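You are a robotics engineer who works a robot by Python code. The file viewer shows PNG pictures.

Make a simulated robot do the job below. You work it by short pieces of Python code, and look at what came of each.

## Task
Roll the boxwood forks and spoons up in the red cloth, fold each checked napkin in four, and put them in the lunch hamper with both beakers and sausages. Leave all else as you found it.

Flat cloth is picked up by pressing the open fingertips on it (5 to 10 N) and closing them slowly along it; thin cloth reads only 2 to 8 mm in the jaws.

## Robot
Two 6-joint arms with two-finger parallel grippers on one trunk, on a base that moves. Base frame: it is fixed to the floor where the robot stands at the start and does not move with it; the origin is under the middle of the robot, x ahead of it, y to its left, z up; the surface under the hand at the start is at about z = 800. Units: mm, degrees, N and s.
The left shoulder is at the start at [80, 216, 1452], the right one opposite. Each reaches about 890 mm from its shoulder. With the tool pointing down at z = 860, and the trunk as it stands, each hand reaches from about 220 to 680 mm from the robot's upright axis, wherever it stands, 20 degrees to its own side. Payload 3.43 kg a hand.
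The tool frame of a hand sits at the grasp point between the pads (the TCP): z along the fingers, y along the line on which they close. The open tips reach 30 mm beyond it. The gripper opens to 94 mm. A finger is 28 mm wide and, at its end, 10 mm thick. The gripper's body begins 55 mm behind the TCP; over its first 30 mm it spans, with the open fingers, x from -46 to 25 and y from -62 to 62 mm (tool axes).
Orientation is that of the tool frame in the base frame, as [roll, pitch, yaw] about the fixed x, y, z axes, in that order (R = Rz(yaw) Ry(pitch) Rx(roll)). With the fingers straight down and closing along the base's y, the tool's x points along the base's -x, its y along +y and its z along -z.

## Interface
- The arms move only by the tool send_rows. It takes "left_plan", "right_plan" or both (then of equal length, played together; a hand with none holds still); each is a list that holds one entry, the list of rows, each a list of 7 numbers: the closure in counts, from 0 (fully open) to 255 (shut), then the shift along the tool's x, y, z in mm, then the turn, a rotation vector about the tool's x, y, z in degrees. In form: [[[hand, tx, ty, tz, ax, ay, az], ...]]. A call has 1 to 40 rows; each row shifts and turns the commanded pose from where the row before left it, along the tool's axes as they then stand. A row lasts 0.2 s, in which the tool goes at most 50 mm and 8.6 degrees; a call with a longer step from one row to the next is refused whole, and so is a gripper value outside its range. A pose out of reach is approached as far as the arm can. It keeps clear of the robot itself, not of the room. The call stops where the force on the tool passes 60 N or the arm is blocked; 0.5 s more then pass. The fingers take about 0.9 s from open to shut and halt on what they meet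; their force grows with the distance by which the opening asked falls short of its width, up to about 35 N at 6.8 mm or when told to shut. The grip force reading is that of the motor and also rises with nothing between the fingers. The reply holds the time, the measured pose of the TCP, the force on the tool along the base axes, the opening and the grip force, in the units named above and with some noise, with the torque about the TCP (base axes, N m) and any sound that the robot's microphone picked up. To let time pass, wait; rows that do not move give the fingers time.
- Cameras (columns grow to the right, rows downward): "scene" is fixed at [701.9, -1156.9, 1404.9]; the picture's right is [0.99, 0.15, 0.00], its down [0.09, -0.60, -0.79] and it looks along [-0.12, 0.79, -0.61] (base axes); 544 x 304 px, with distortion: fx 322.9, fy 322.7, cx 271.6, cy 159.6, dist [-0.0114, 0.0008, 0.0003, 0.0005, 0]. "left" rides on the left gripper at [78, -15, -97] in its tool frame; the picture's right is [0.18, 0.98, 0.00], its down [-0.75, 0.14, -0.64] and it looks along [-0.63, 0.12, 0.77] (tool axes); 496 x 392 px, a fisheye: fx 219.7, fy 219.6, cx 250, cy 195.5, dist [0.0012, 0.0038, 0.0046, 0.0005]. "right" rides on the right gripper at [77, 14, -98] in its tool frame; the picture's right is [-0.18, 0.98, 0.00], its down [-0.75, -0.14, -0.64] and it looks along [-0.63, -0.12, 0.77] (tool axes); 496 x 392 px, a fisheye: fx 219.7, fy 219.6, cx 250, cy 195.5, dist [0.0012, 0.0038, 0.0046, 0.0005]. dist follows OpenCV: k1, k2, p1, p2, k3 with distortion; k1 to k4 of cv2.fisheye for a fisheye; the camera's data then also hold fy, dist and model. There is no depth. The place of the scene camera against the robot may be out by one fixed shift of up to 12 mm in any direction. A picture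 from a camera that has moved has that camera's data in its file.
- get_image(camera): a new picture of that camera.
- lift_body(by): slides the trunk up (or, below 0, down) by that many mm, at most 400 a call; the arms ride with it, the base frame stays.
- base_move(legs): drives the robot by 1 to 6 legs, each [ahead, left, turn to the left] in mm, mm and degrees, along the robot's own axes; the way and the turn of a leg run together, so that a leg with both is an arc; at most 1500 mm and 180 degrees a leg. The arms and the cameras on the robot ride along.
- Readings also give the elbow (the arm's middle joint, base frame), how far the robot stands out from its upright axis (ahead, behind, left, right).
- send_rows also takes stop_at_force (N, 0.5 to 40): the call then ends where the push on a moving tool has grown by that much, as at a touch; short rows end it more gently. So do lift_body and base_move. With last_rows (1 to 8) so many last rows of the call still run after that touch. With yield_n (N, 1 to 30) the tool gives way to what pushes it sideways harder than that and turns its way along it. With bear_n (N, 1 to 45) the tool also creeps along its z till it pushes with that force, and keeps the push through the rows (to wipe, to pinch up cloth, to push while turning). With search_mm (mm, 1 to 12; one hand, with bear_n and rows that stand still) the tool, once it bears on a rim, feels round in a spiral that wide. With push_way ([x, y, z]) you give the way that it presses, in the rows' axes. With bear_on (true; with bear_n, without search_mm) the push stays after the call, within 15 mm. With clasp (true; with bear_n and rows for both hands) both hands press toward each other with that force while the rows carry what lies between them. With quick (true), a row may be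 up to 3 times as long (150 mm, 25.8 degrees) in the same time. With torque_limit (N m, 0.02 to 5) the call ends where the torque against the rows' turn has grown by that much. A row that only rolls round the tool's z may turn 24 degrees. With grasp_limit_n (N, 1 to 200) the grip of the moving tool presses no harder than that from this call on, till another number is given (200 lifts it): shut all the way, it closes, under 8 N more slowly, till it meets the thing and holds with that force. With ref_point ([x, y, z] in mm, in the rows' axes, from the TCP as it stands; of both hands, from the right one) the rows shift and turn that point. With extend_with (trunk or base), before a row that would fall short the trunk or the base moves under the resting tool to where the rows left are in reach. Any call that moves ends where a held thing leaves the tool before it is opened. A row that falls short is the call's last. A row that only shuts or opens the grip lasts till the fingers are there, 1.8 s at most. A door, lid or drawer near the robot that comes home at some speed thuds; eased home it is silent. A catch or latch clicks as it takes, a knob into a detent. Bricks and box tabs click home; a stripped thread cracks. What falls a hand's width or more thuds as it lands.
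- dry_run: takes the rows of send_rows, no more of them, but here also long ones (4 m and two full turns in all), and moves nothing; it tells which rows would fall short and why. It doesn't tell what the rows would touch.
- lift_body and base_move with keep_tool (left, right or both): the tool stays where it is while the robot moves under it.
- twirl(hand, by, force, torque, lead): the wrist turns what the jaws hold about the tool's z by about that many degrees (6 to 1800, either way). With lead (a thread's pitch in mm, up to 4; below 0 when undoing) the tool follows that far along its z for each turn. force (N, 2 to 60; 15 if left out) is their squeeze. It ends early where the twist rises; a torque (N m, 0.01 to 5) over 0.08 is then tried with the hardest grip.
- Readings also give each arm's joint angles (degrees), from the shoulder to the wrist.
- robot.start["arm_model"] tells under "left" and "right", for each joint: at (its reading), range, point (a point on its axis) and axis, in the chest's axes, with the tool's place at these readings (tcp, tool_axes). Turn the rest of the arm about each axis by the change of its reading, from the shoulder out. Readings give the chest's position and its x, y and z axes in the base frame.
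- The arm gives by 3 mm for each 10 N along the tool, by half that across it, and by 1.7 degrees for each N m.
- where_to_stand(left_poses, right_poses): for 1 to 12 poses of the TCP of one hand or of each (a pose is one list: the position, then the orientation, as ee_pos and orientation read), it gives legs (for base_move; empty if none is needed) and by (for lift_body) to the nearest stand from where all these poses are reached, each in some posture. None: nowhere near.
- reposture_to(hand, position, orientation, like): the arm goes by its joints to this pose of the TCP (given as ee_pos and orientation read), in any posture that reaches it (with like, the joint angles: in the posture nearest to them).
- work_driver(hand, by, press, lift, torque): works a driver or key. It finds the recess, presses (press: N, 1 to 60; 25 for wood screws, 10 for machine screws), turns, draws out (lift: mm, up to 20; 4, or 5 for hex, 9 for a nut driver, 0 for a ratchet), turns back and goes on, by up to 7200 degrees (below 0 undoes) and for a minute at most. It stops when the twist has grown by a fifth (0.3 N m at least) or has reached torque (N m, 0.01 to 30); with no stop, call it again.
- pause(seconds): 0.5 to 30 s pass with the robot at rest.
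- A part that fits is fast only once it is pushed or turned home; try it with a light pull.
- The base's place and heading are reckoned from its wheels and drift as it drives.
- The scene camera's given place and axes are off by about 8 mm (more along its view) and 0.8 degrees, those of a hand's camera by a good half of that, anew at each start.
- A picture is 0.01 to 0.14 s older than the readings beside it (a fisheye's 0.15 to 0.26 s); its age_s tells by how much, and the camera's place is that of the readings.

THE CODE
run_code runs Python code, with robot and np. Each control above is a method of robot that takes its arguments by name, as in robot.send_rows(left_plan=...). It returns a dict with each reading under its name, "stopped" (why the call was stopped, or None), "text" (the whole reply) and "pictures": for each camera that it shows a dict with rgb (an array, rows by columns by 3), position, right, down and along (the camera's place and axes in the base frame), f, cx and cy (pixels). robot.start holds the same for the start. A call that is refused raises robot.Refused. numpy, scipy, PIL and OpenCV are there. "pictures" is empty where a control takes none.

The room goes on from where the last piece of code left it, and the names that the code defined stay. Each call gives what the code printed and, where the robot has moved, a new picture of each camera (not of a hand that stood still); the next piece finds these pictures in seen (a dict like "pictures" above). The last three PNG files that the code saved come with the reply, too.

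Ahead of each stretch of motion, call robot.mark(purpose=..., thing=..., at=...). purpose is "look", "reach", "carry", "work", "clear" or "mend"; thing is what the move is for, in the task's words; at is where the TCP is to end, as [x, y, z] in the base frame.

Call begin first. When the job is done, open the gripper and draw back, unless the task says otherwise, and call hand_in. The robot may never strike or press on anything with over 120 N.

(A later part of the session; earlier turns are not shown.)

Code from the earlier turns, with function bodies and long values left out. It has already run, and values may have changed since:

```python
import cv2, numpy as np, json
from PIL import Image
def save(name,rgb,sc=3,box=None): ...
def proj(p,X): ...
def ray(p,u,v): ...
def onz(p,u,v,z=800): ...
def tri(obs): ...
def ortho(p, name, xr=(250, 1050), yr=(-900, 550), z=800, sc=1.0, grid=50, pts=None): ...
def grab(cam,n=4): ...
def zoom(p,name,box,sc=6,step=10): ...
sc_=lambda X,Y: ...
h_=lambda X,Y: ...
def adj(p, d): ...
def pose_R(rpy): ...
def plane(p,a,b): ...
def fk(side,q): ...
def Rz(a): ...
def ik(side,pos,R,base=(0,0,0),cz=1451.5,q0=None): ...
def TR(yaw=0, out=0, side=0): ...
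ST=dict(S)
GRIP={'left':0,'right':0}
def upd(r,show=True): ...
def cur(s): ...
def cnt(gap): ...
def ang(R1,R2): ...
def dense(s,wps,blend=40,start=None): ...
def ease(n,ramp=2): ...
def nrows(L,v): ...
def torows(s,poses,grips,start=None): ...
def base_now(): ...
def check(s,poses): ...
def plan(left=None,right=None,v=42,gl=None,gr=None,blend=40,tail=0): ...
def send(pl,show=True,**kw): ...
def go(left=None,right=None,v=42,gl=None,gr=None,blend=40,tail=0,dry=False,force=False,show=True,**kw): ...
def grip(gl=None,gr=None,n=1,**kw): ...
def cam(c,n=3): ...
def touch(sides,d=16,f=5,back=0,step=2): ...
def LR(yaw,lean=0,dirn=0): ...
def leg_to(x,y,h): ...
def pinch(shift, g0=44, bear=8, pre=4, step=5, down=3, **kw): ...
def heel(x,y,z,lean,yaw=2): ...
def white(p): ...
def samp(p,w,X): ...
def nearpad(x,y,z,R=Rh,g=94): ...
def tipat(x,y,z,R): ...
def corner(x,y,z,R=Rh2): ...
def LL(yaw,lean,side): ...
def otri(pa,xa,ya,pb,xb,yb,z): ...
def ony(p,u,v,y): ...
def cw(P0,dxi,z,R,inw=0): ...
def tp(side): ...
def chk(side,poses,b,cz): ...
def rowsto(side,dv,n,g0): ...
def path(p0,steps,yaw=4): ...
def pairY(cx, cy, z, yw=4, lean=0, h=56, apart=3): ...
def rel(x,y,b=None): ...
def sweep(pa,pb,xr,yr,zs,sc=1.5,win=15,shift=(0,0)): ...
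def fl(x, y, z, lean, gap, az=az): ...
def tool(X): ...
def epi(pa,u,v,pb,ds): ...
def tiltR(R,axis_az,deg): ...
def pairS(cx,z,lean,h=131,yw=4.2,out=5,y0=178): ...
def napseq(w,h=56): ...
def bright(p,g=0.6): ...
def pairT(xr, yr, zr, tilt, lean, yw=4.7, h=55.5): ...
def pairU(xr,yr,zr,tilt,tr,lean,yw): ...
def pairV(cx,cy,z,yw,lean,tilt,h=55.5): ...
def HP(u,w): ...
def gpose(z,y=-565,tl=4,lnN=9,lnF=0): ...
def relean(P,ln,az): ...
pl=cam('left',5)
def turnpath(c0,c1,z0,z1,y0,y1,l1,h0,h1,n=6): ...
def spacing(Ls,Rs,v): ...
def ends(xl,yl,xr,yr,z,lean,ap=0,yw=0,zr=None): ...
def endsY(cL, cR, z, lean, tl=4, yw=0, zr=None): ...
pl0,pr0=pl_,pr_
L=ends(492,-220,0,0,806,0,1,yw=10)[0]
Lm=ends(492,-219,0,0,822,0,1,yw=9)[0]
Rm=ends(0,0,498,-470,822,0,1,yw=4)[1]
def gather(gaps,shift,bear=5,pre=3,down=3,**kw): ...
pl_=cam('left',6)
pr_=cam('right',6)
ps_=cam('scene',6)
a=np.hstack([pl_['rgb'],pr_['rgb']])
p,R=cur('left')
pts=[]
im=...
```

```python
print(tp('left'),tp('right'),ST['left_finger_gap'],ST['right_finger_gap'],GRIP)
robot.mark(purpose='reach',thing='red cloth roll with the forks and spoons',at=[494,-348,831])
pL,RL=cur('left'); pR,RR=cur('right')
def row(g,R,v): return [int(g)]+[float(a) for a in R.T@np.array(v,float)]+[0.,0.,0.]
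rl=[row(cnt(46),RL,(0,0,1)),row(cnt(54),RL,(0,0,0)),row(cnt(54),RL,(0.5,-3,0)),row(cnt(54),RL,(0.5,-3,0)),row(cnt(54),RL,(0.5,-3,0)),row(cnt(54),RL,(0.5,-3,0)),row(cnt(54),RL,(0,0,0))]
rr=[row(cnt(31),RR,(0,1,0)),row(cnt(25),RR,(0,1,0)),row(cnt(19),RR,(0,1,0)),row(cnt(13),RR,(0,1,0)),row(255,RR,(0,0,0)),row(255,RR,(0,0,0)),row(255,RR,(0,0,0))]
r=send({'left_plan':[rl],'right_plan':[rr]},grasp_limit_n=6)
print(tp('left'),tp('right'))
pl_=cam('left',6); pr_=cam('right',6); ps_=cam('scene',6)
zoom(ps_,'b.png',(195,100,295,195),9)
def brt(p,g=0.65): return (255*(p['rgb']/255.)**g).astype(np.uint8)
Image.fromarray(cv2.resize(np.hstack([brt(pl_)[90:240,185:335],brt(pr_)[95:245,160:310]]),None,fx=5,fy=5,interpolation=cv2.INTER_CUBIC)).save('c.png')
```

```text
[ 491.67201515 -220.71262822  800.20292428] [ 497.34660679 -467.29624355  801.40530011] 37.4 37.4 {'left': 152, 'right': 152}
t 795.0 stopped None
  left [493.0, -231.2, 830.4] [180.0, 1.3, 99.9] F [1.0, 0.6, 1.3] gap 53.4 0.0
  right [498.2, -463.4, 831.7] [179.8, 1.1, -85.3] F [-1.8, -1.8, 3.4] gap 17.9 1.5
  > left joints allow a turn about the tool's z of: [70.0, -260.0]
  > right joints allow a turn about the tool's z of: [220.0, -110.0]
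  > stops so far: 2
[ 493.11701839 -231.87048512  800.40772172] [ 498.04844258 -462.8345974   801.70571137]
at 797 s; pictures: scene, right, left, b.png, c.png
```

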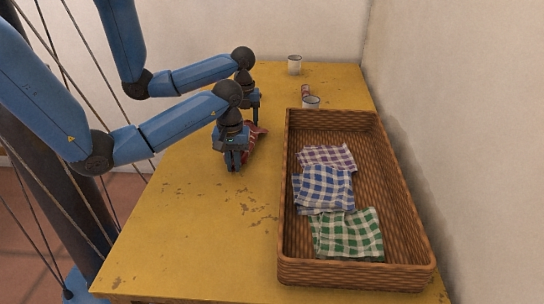

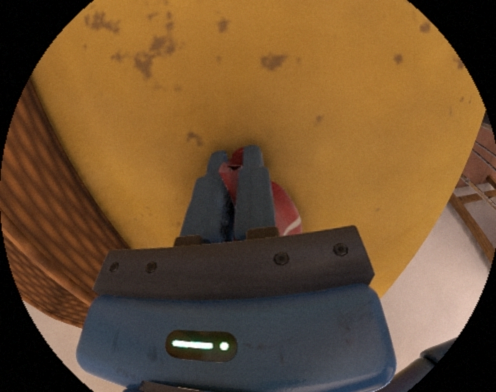

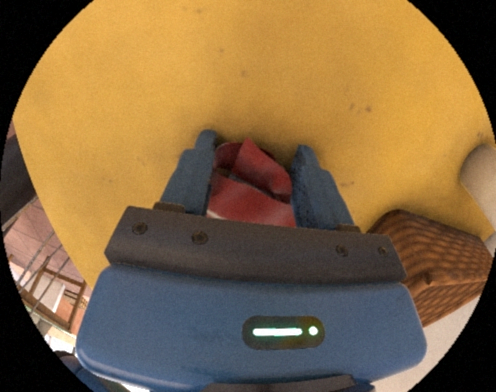

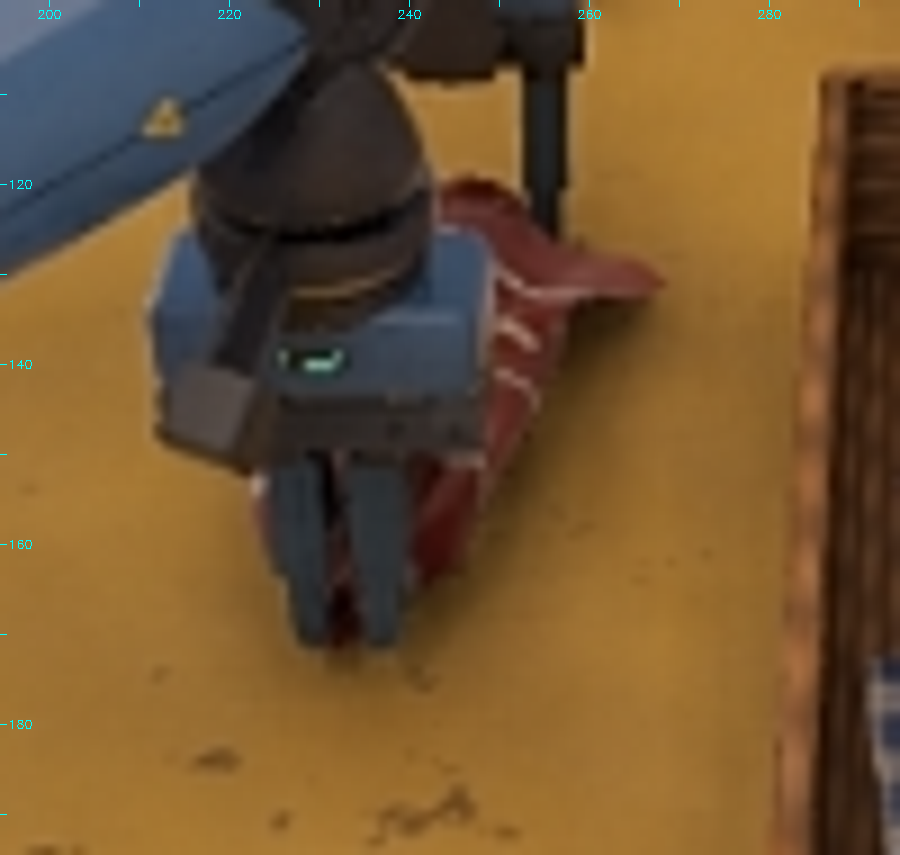

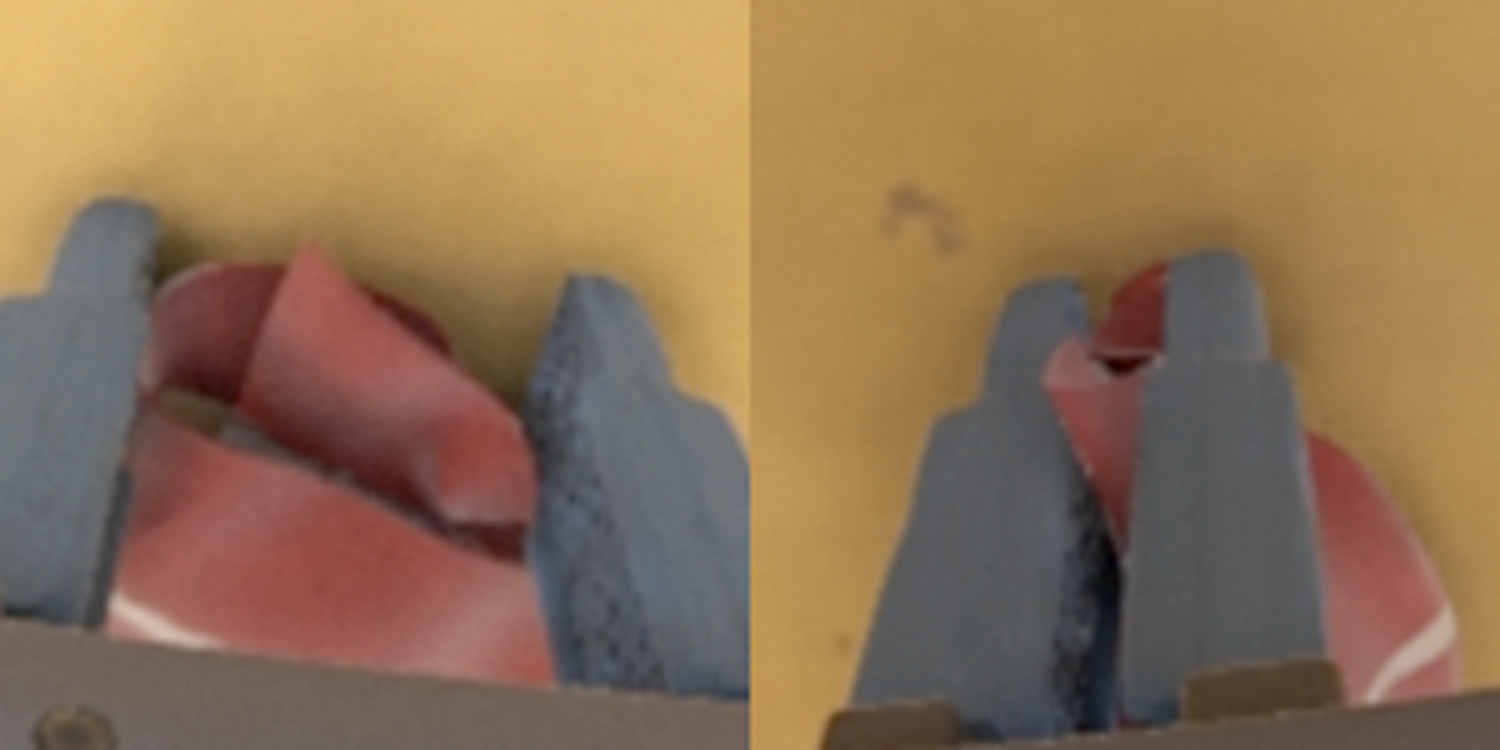

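```python
pl_=cam('left',10)
for nm,uv in [('bottom edge',(232,143)),('bottom edge far',(270,155)),('inner corner',(247,138)),('wood front',(222,168)),('wood back',(226,176)),('flap edge',(250,184))]:
    print(nm,[onz(pl_,*uv,z).round() for z in (802,810,820,830)])
Image.fromarray(cv2.resize(brt(pl_,0.55)[125:215,200:305],None,fx=11,fy=11,interpolation=cv2.INTER_CUBIC)).save('a.png')
r=upd(robot.pause(seconds=0.5))
```

```text
bottom edge [array([ 474., -226.,  802.]), array([ 474., -221.,  810.]), array([ 473., -216.,  820.]), array([ 472., -211.,  830.])]
bottom edge far [array([ 501., -225.,  802.]), array([ 498., -221.,  810.]), array([ 495., -216.,  820.]), array([ 492., -211.,  830.])]
inner corner [array([ 482., -219.,  802.]), array([ 481., -215.,  810.]), array([ 479., -210.,  820.]), array([ 478., -206.,  830.])]
wood front [array([ 474., -247.,  802.]), array([ 473., -241.,  810.]), array([ 472., -234.,  820.]), array([ 471., -227.,  830.])]
wood back [array([ 478., -252.,  802.]), array([ 477., -246.,  810.]), array([ 476., -239.,  820.]), array([ 475., -232.,  830.])]
flap edge [array([ 497., -253.,  802.]), array([ 495., -247.,  810.]), array([ 492., -240.,  820.]), array([ 489., -232.,  830.])]
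t 797.7 stopped None
  left [493.2, -231.3, 830.4] [180.0, 1.3, 99.9] F [1.5, 0.2, 1.1] gap 53.4 0.0
  right [498.4, -463.5, 831.5] [179.8, 1.2, -85.1] F [-1.5, -1.5, 3.7] gap 11.2 5.7
  > stops so far: 2
at 798 s; pictures: scene, a.png
```

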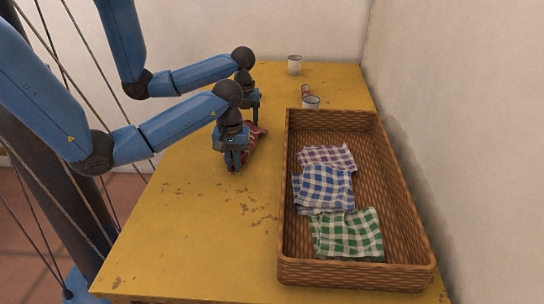

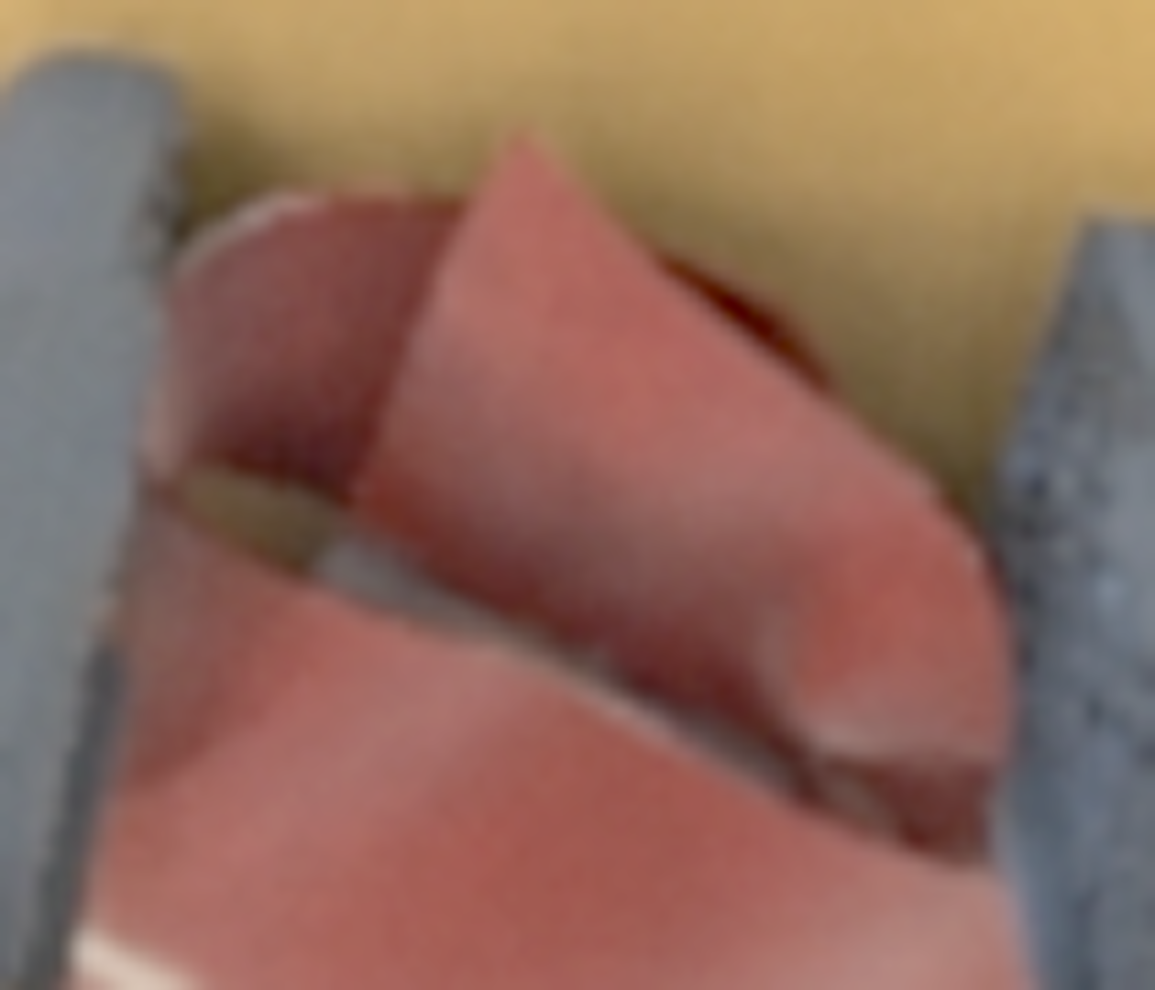

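```python
pL,RL=cur('left')
rl=[row(cnt(g),RL,(0,0,0)) for g in (47,40,33,26,19,13)]+[row(255,RL,(0,0,0))]*3
r=send({'left_plan':[rl]},grasp_limit_n=6)
pl_=cam('left',8); ps_=cam('scene',6)
Image.fromarray(cv2.resize(brt(pl_,0.6)[110:225,195:315],None,fx=8,fy=8,interpolation=cv2.INTER_CUBIC)).save('a.png')
zoom(ps_,'b.png',(195,100,295,195),9)
```

```text
t 808.4 stopped None
  left [492.9, -231.8, 830.5] [179.9, 1.1, 100.0] F [1.8, 0.4, 1.5] gap 6.1 7.8
  right [498.3, -463.5, 831.5] [179.8, 1.2, -85.1] F [-1.7, -1.5, 3.6] gap 11.2 5.6
  > left joints allow a turn about the tool's z of: [70.0, -260.0]
  > stops so far: 2
at 811 s; pictures: scene, left, a.png, b.png
```

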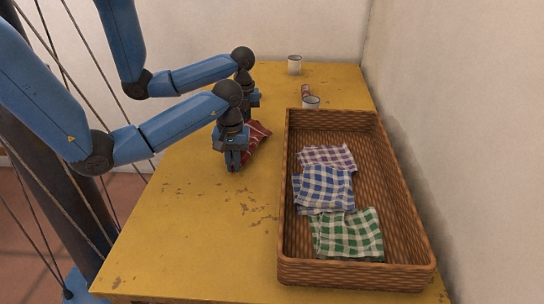

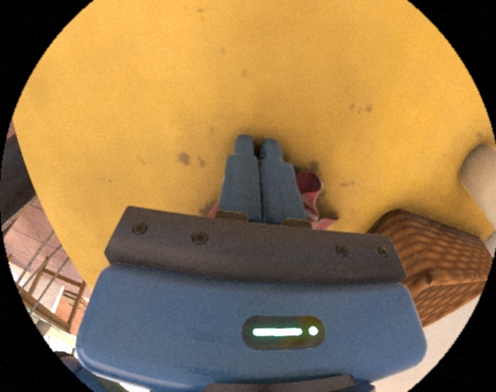

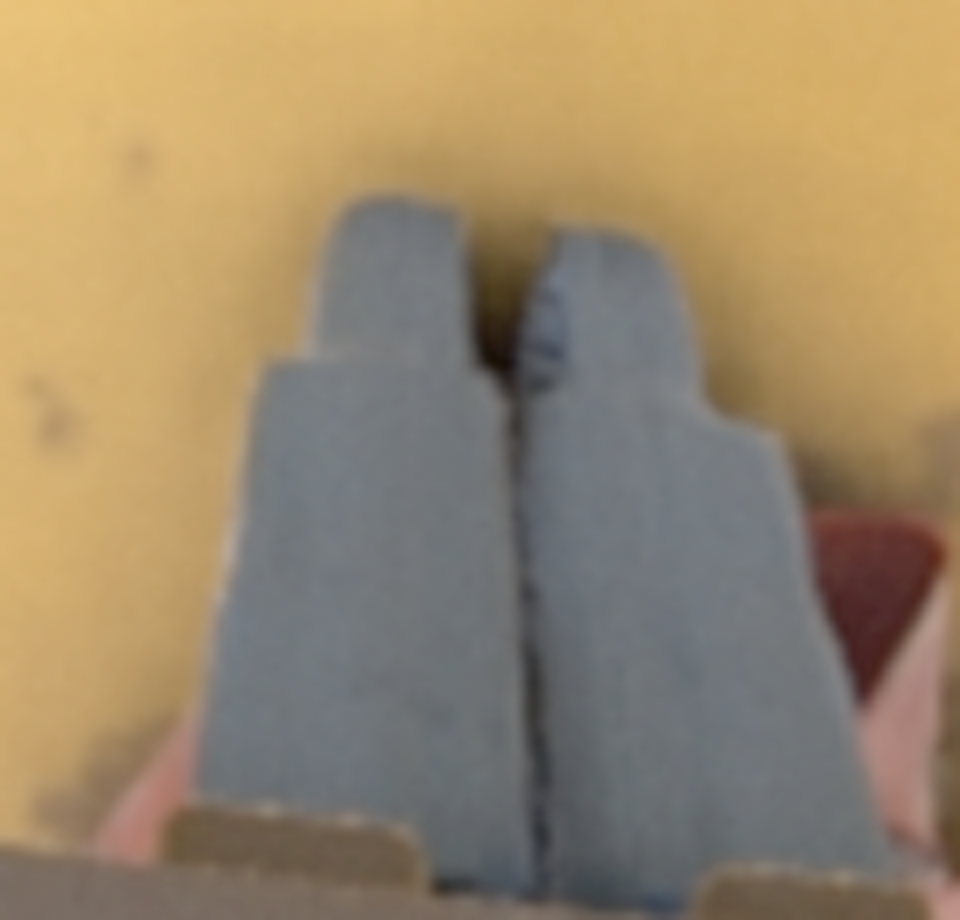

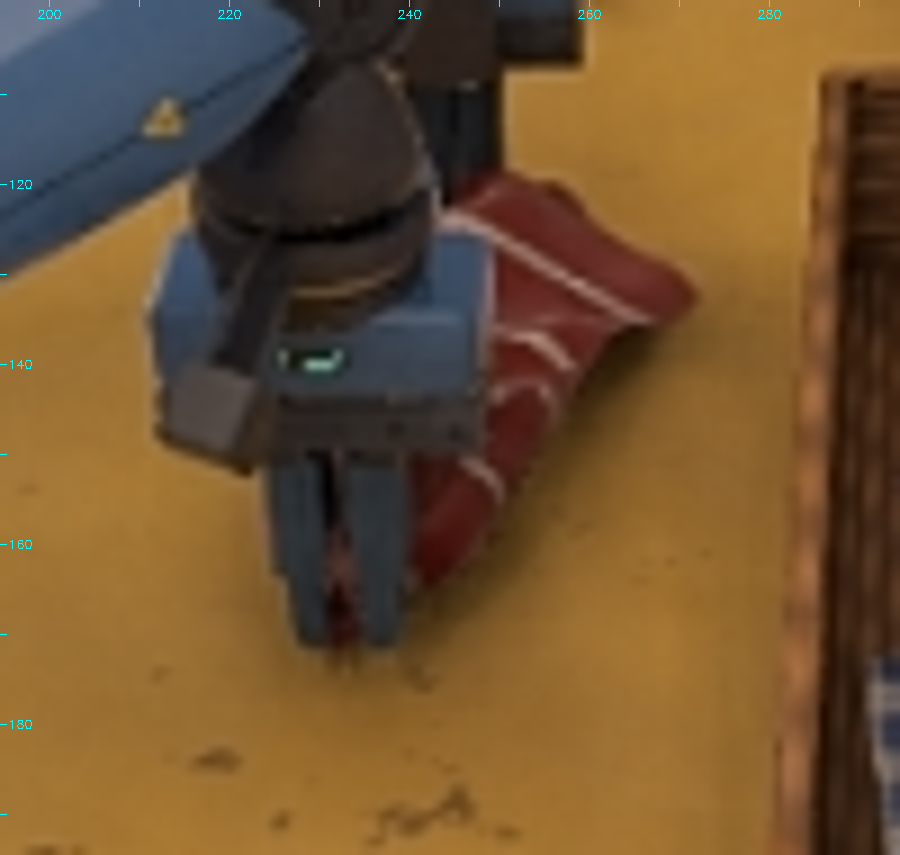

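```python
g=robot.get_image(camera='left'); print([k for k in g.keys()]); print(g['text'][:600])
pl_=cam('left',10); pr_=cam('right',8)
Image.fromarray(cv2.resize(brt(pl_,0.5)[120:240,190:350],None,fx=7,fy=7,interpolation=cv2.INTER_CUBIC)).save('a.png')
for nm,uv in [('far loop tip',(312,175)),('far loop in',(300,174)),('near side',(205,213)),('flap',(335,222))]:
    print(nm,[onz(pl_,*uv,z).round() for z in (802,812,822,832)])
ortho(cam('scene',8),'c.png',(420,620),(-500,-150),815,3.5,25)
```

```text
['stopped', 'text', 'taken', 'pictures']
taken
far loop tip [array([ 536., -230.,  802.]), array([ 530., -224.,  812.]), array([ 524., -219.,  822.]), array([ 518., -213.,  832.])]
far loop in [array([ 527., -233.,  802.]), array([ 522., -227.,  812.]), array([ 517., -221.,  822.]), array([ 511., -215.,  832.])]
near side [array([ 472., -296.,  802.]), array([ 471., -285.,  812.]), array([ 470., -274.,  822.]), array([ 470., -263.,  832.])]
flap [array([ 584., -268.,  802.]), array([ 575., -259.,  812.]), array([ 565., -251.,  822.]), array([ 555., -242.,  832.])]
at 811 s; pictures: a.png, c.png
```

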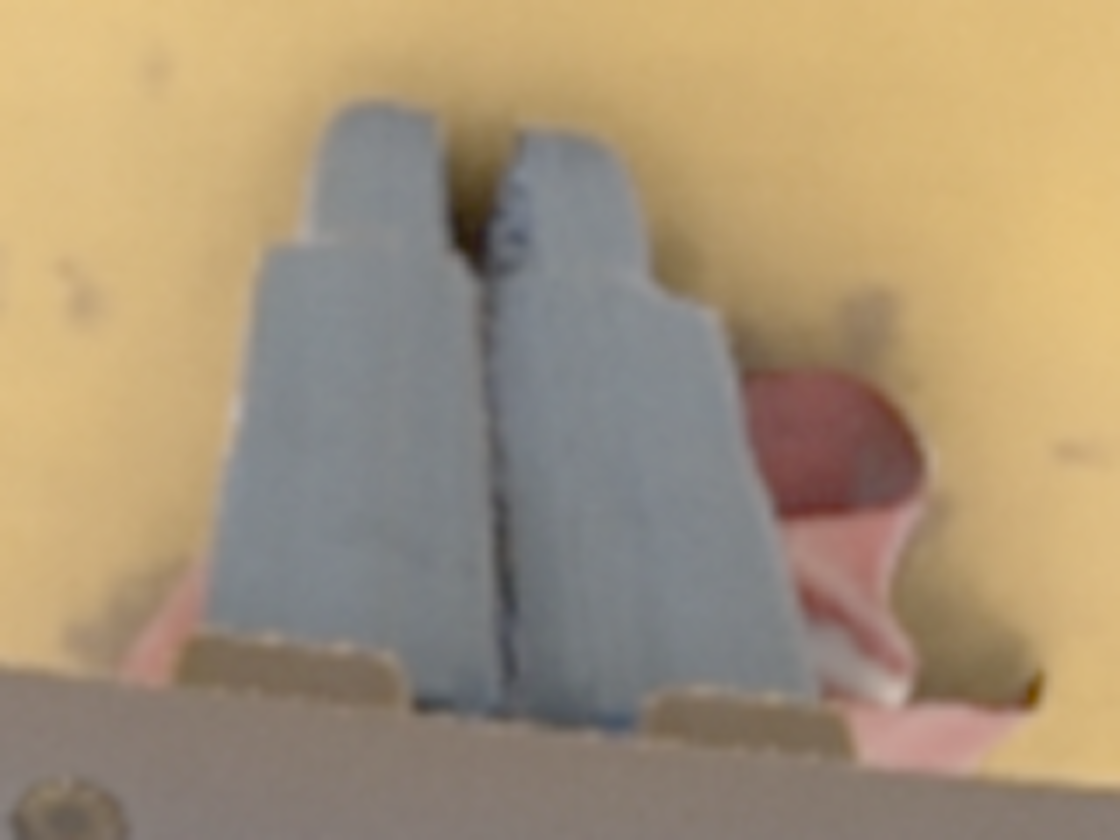

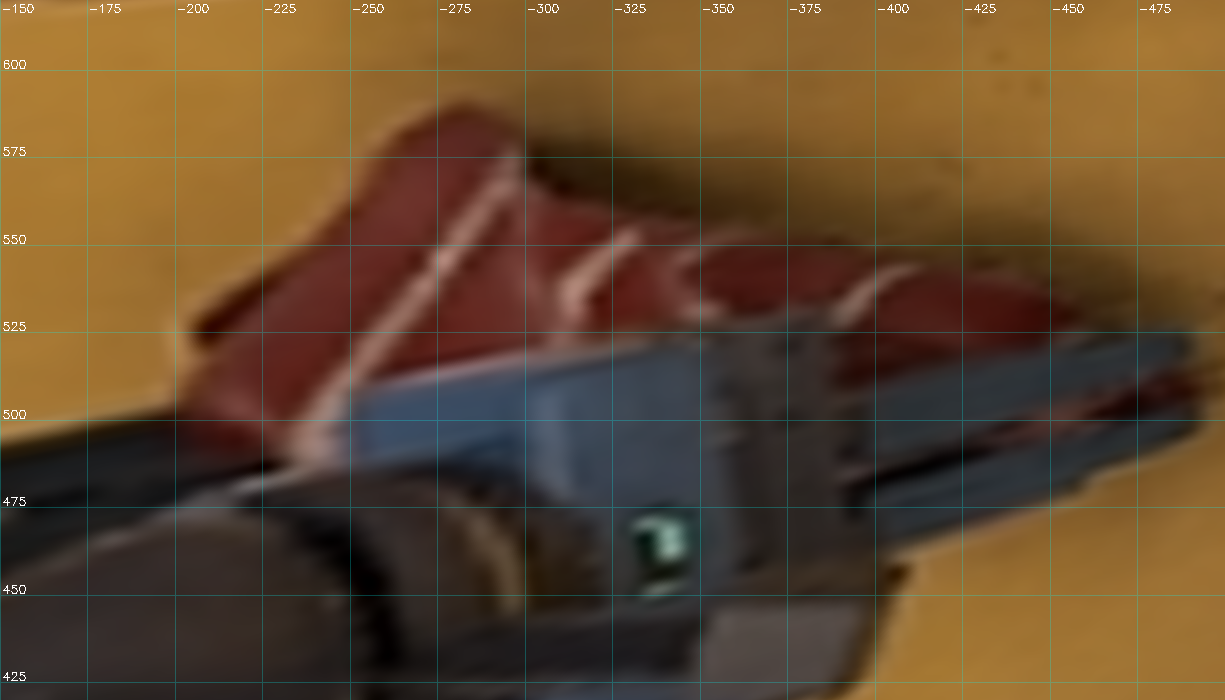

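```python
robot.mark(purpose='carry',thing='red cloth roll with the forks and spoons',at=[496,-348,868])
pL,RL=cur('left'); pR,RR=cur('right')
r=go(left=[(pL+[2,-3,38],RL)],right=[(pR+[0,3,32],RR)],v=7,tail=2)
print(tp('left'),tp('right'))
pl_=cam('left',8); pr_=cam('right',8); ps_=cam('scene',8)
Image.fromarray(cv2.resize(np.hstack([brt(pl_)[90:240,175:355],brt(pr_)[95:245,150:330]]),None,fx=4.3,fy=4.3,interpolation=cv2.INTER_CUBIC)).save('c.png')
zoom(ps_,'b.png',(195,90,295,190),9)
```

```text
t 813.3 stopped None
  left [495.9, -235.1, 867.5] [179.9, 1.1, 100.0] F [0.9, -1.2, -1.3] gap 6.1 6.3
  right [498.0, -461.0, 862.1] [179.8, 1.2, -85.1] F [1.2, -3.4, 1.6] gap 10.9 4.6
  > left joints allow a turn about the tool's z of: [70.0, -260.0]
  > right joints allow a turn about the tool's z of: [220.0, -110.0]
  > stops so far: 2
[ 496.05157226 -235.65808065  837.50557432] [ 497.84199839 -460.38297219  832.10676223]
at 817 s; pictures: scene, right, left, c.png, b.png
```

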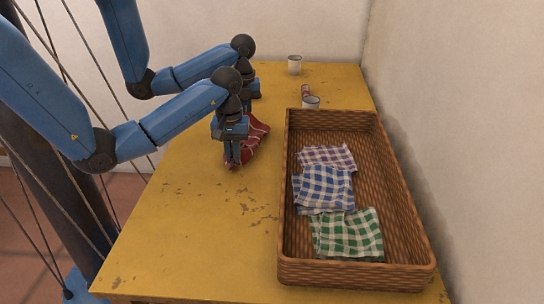

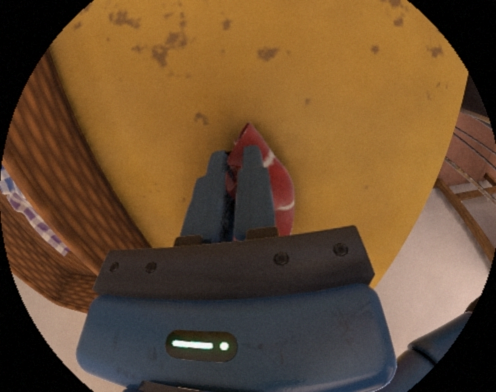

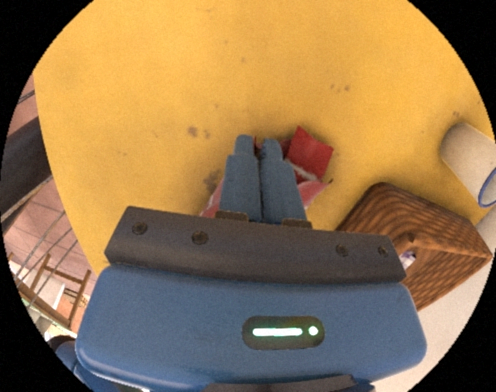

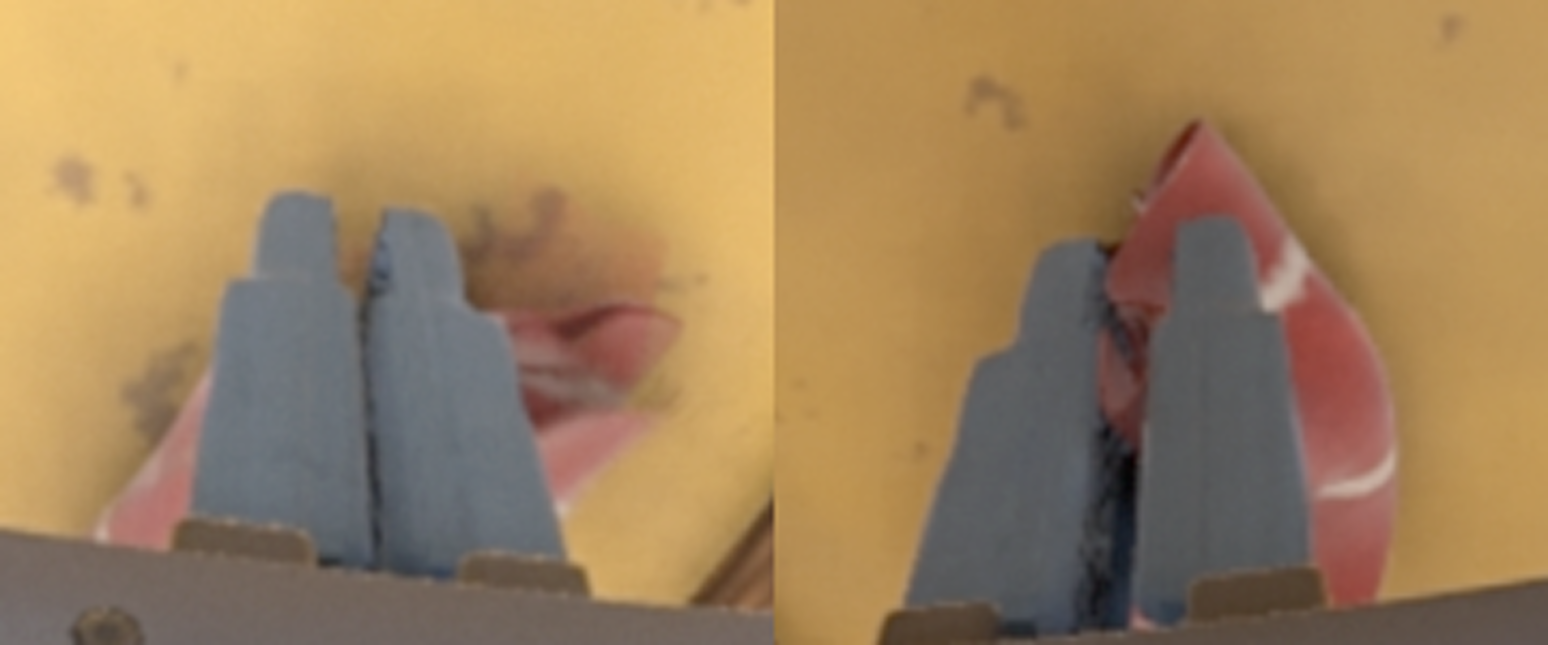

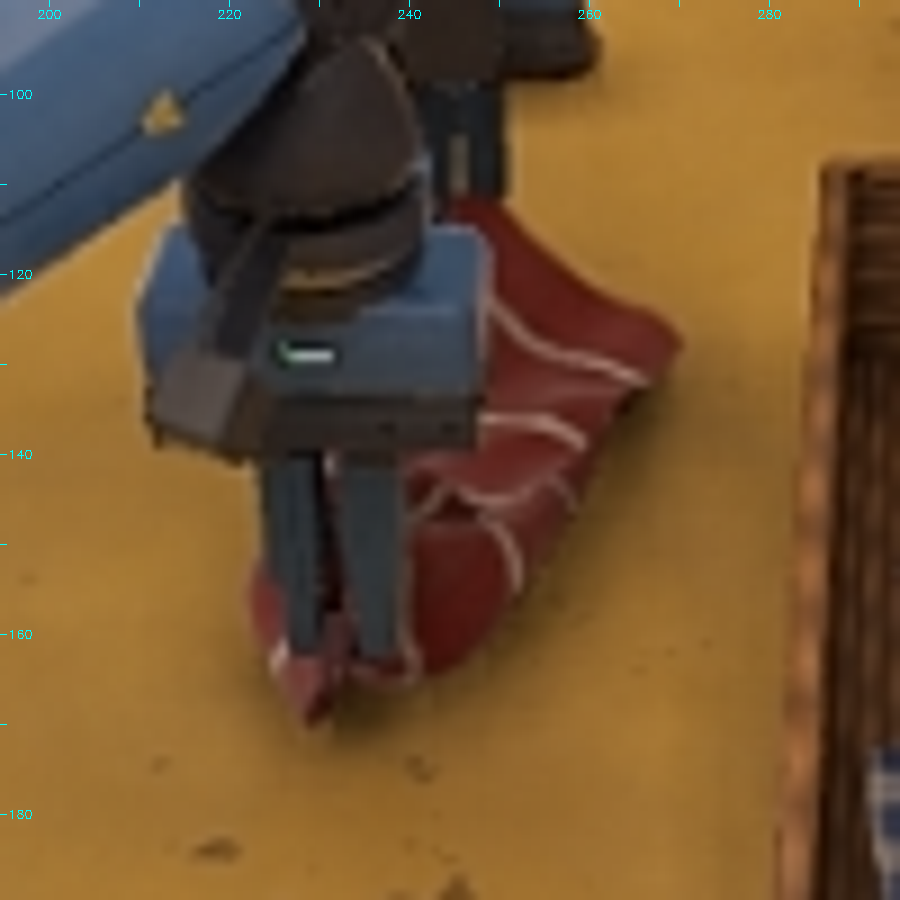

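```python
pl_=cam('left',8); pr_=cam('right',8); ps_=cam('scene',8)
Image.fromarray(cv2.resize(np.hstack([brt(pl_)[90:240,175:355],brt(pr_)[95:245,150:330]]),None,fx=4.3,fy=4.3,interpolation=cv2.INTER_CUBIC)).save('c.png')
zoom(ps_,'b.png',(195,90,295,190),9)
Image.fromarray(cv2.resize(brt(pr_,0.6)[115:215,200:300],None,fx=10,fy=10,interpolation=cv2.INTER_CUBIC)).save('a.png')
print(tri([(pr_,248,123.5),(ps_,229.5,169.5)]))
```

```text
(array([ 493.83194424, -478.23301287,  807.43676383]), [array([-4. ,  2.9]), array([-1.2,  0.5])])
at 817 s; pictures: c.png, b.png, a.png
```

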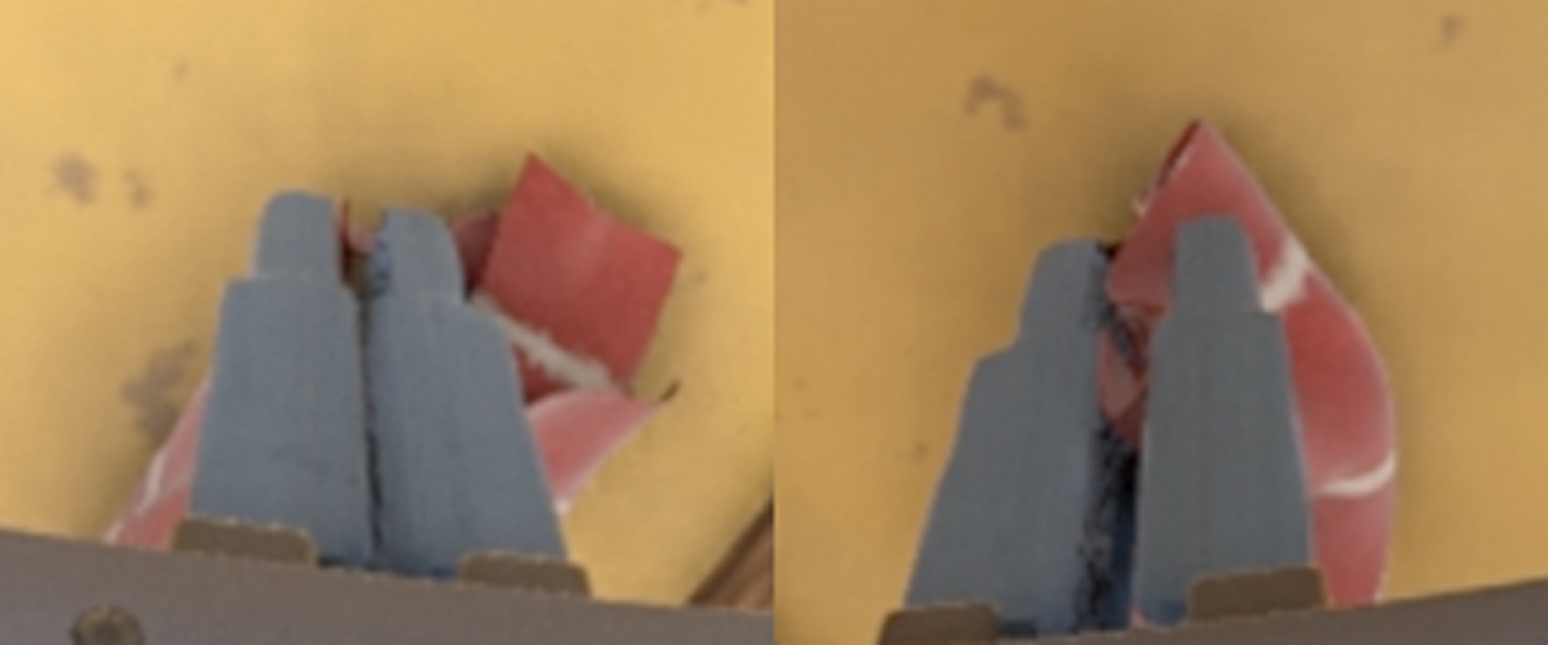

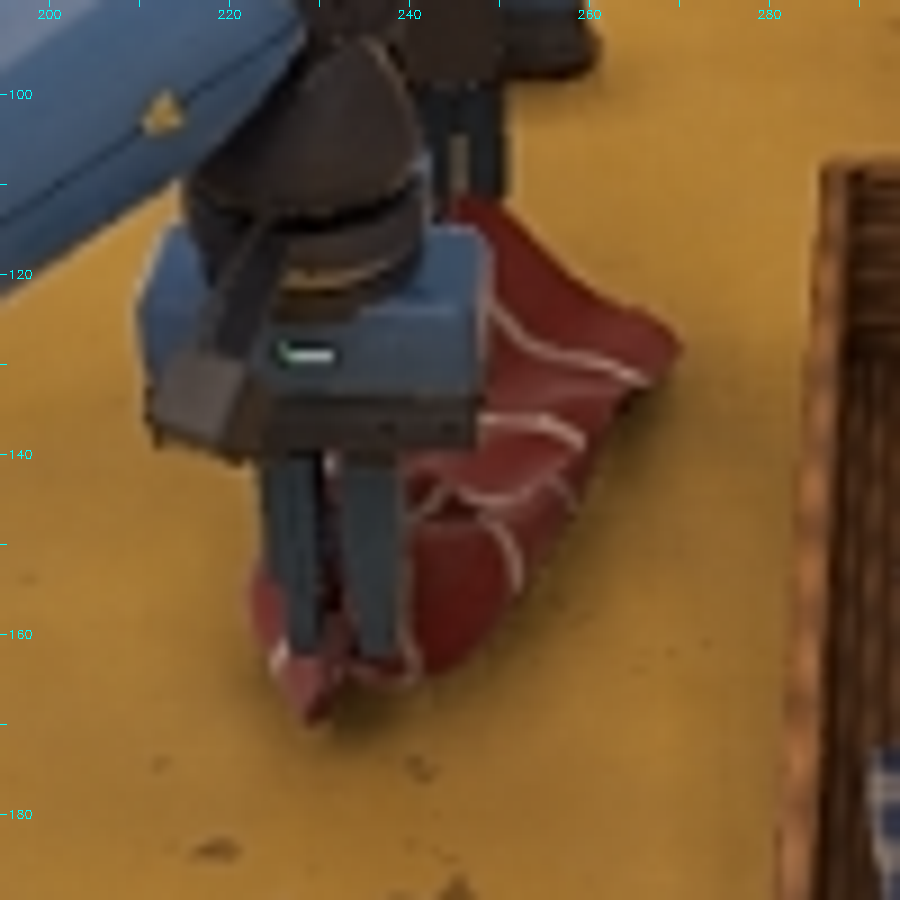

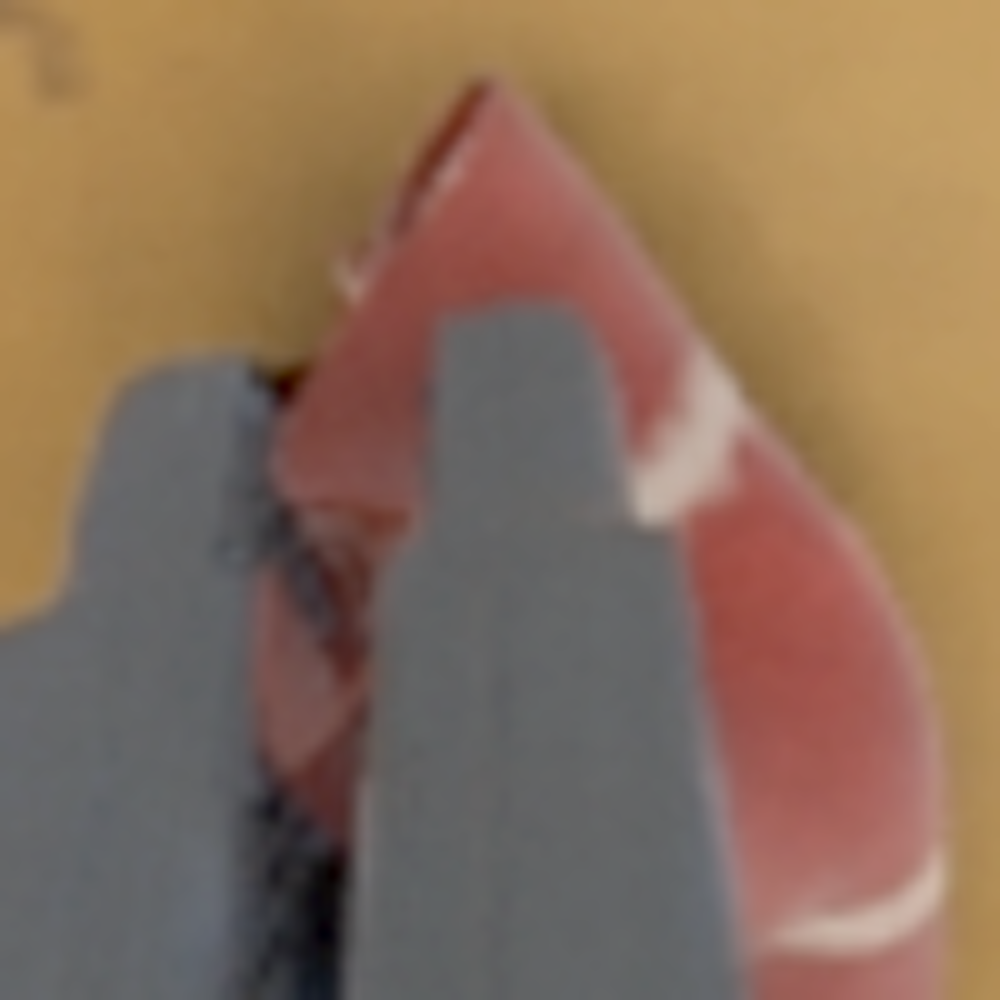

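```python
robot.mark(purpose='mend',thing='red cloth roll with the forks and spoons',at=[500,-330,895])
pL,RL=cur('left'); pR,RR=cur('right')
go(left=[tipat(486,-233,820,RL),tipat(478,-232,803,RL)],right=[tipat(498,-461,818,RR),tipat(498,-462,806,RR)],v=9,blend=6,show=False,tail=1)
print(tp('left'),tp('right'),ST['left_wrist_force'],ST['right_wrist_force'],ST['left_finger_gap'],ST['right_finger_gap'])
send({'left_plan':[[[cnt(20),0,0,0,0,0,0]]*2]},False,grasp_limit_n=200)
Lh=ends(497,-262,0,0,872,8,2,yw=3)[0]
r=go(left=[tipat(477,-218,806,RL),tipat(479,-208,825,RL),tipat(486,-222,868,ends(0,0,0,0,0,6,2,yw=6)[0][1]),Lh],v=20,blend=10,gl=cnt(30))
print(tp('left'),tp('right'),GRIP)
pl_=cam('left',8); ps_=cam('scene',8)
ortho(pl_,'c.png',(420,620),(-480,-180),812,3.6,25)
Image.fromarray(cv2.resize(brt(pl_,0.7)[70:240,160:350],None,fx=6,fy=6,interpolation=cv2.INTER_CUBIC)).save('a.png')
zoom(ps_,'b.png',(195,90,295,190),9)
```

```text
[ 477.56066261 -231.60963459  804.00662518] [ 498.14199839 -461.68297219  806.70676223] [3.3, -1.7, 2.8] [0.2, -3.0, 2.1] 6.1 10.9
t 826.4 stopped None
  left [492.8, -262.0, 901.3] [172.2, 1.8, 92.6] F [0.4, 1.2, 0.1] gap 30.1 0.1
  right [498.4, -462.2, 836.7] [179.8, 1.2, -85.1] F [0.2, -3.1, 2.1] gap 10.9 4.2
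  > left joints allow a turn about the tool's z of: [70.0, -260.0]
  > stops so far: 2
[ 496.90962696 -262.74794925  871.59223101] [ 498.24199839 -461.58297219  806.70676223] {'left': 174, 'right': 255}
at 829 s; pictures: scene, right, left, c.png, a.png, b.png
```

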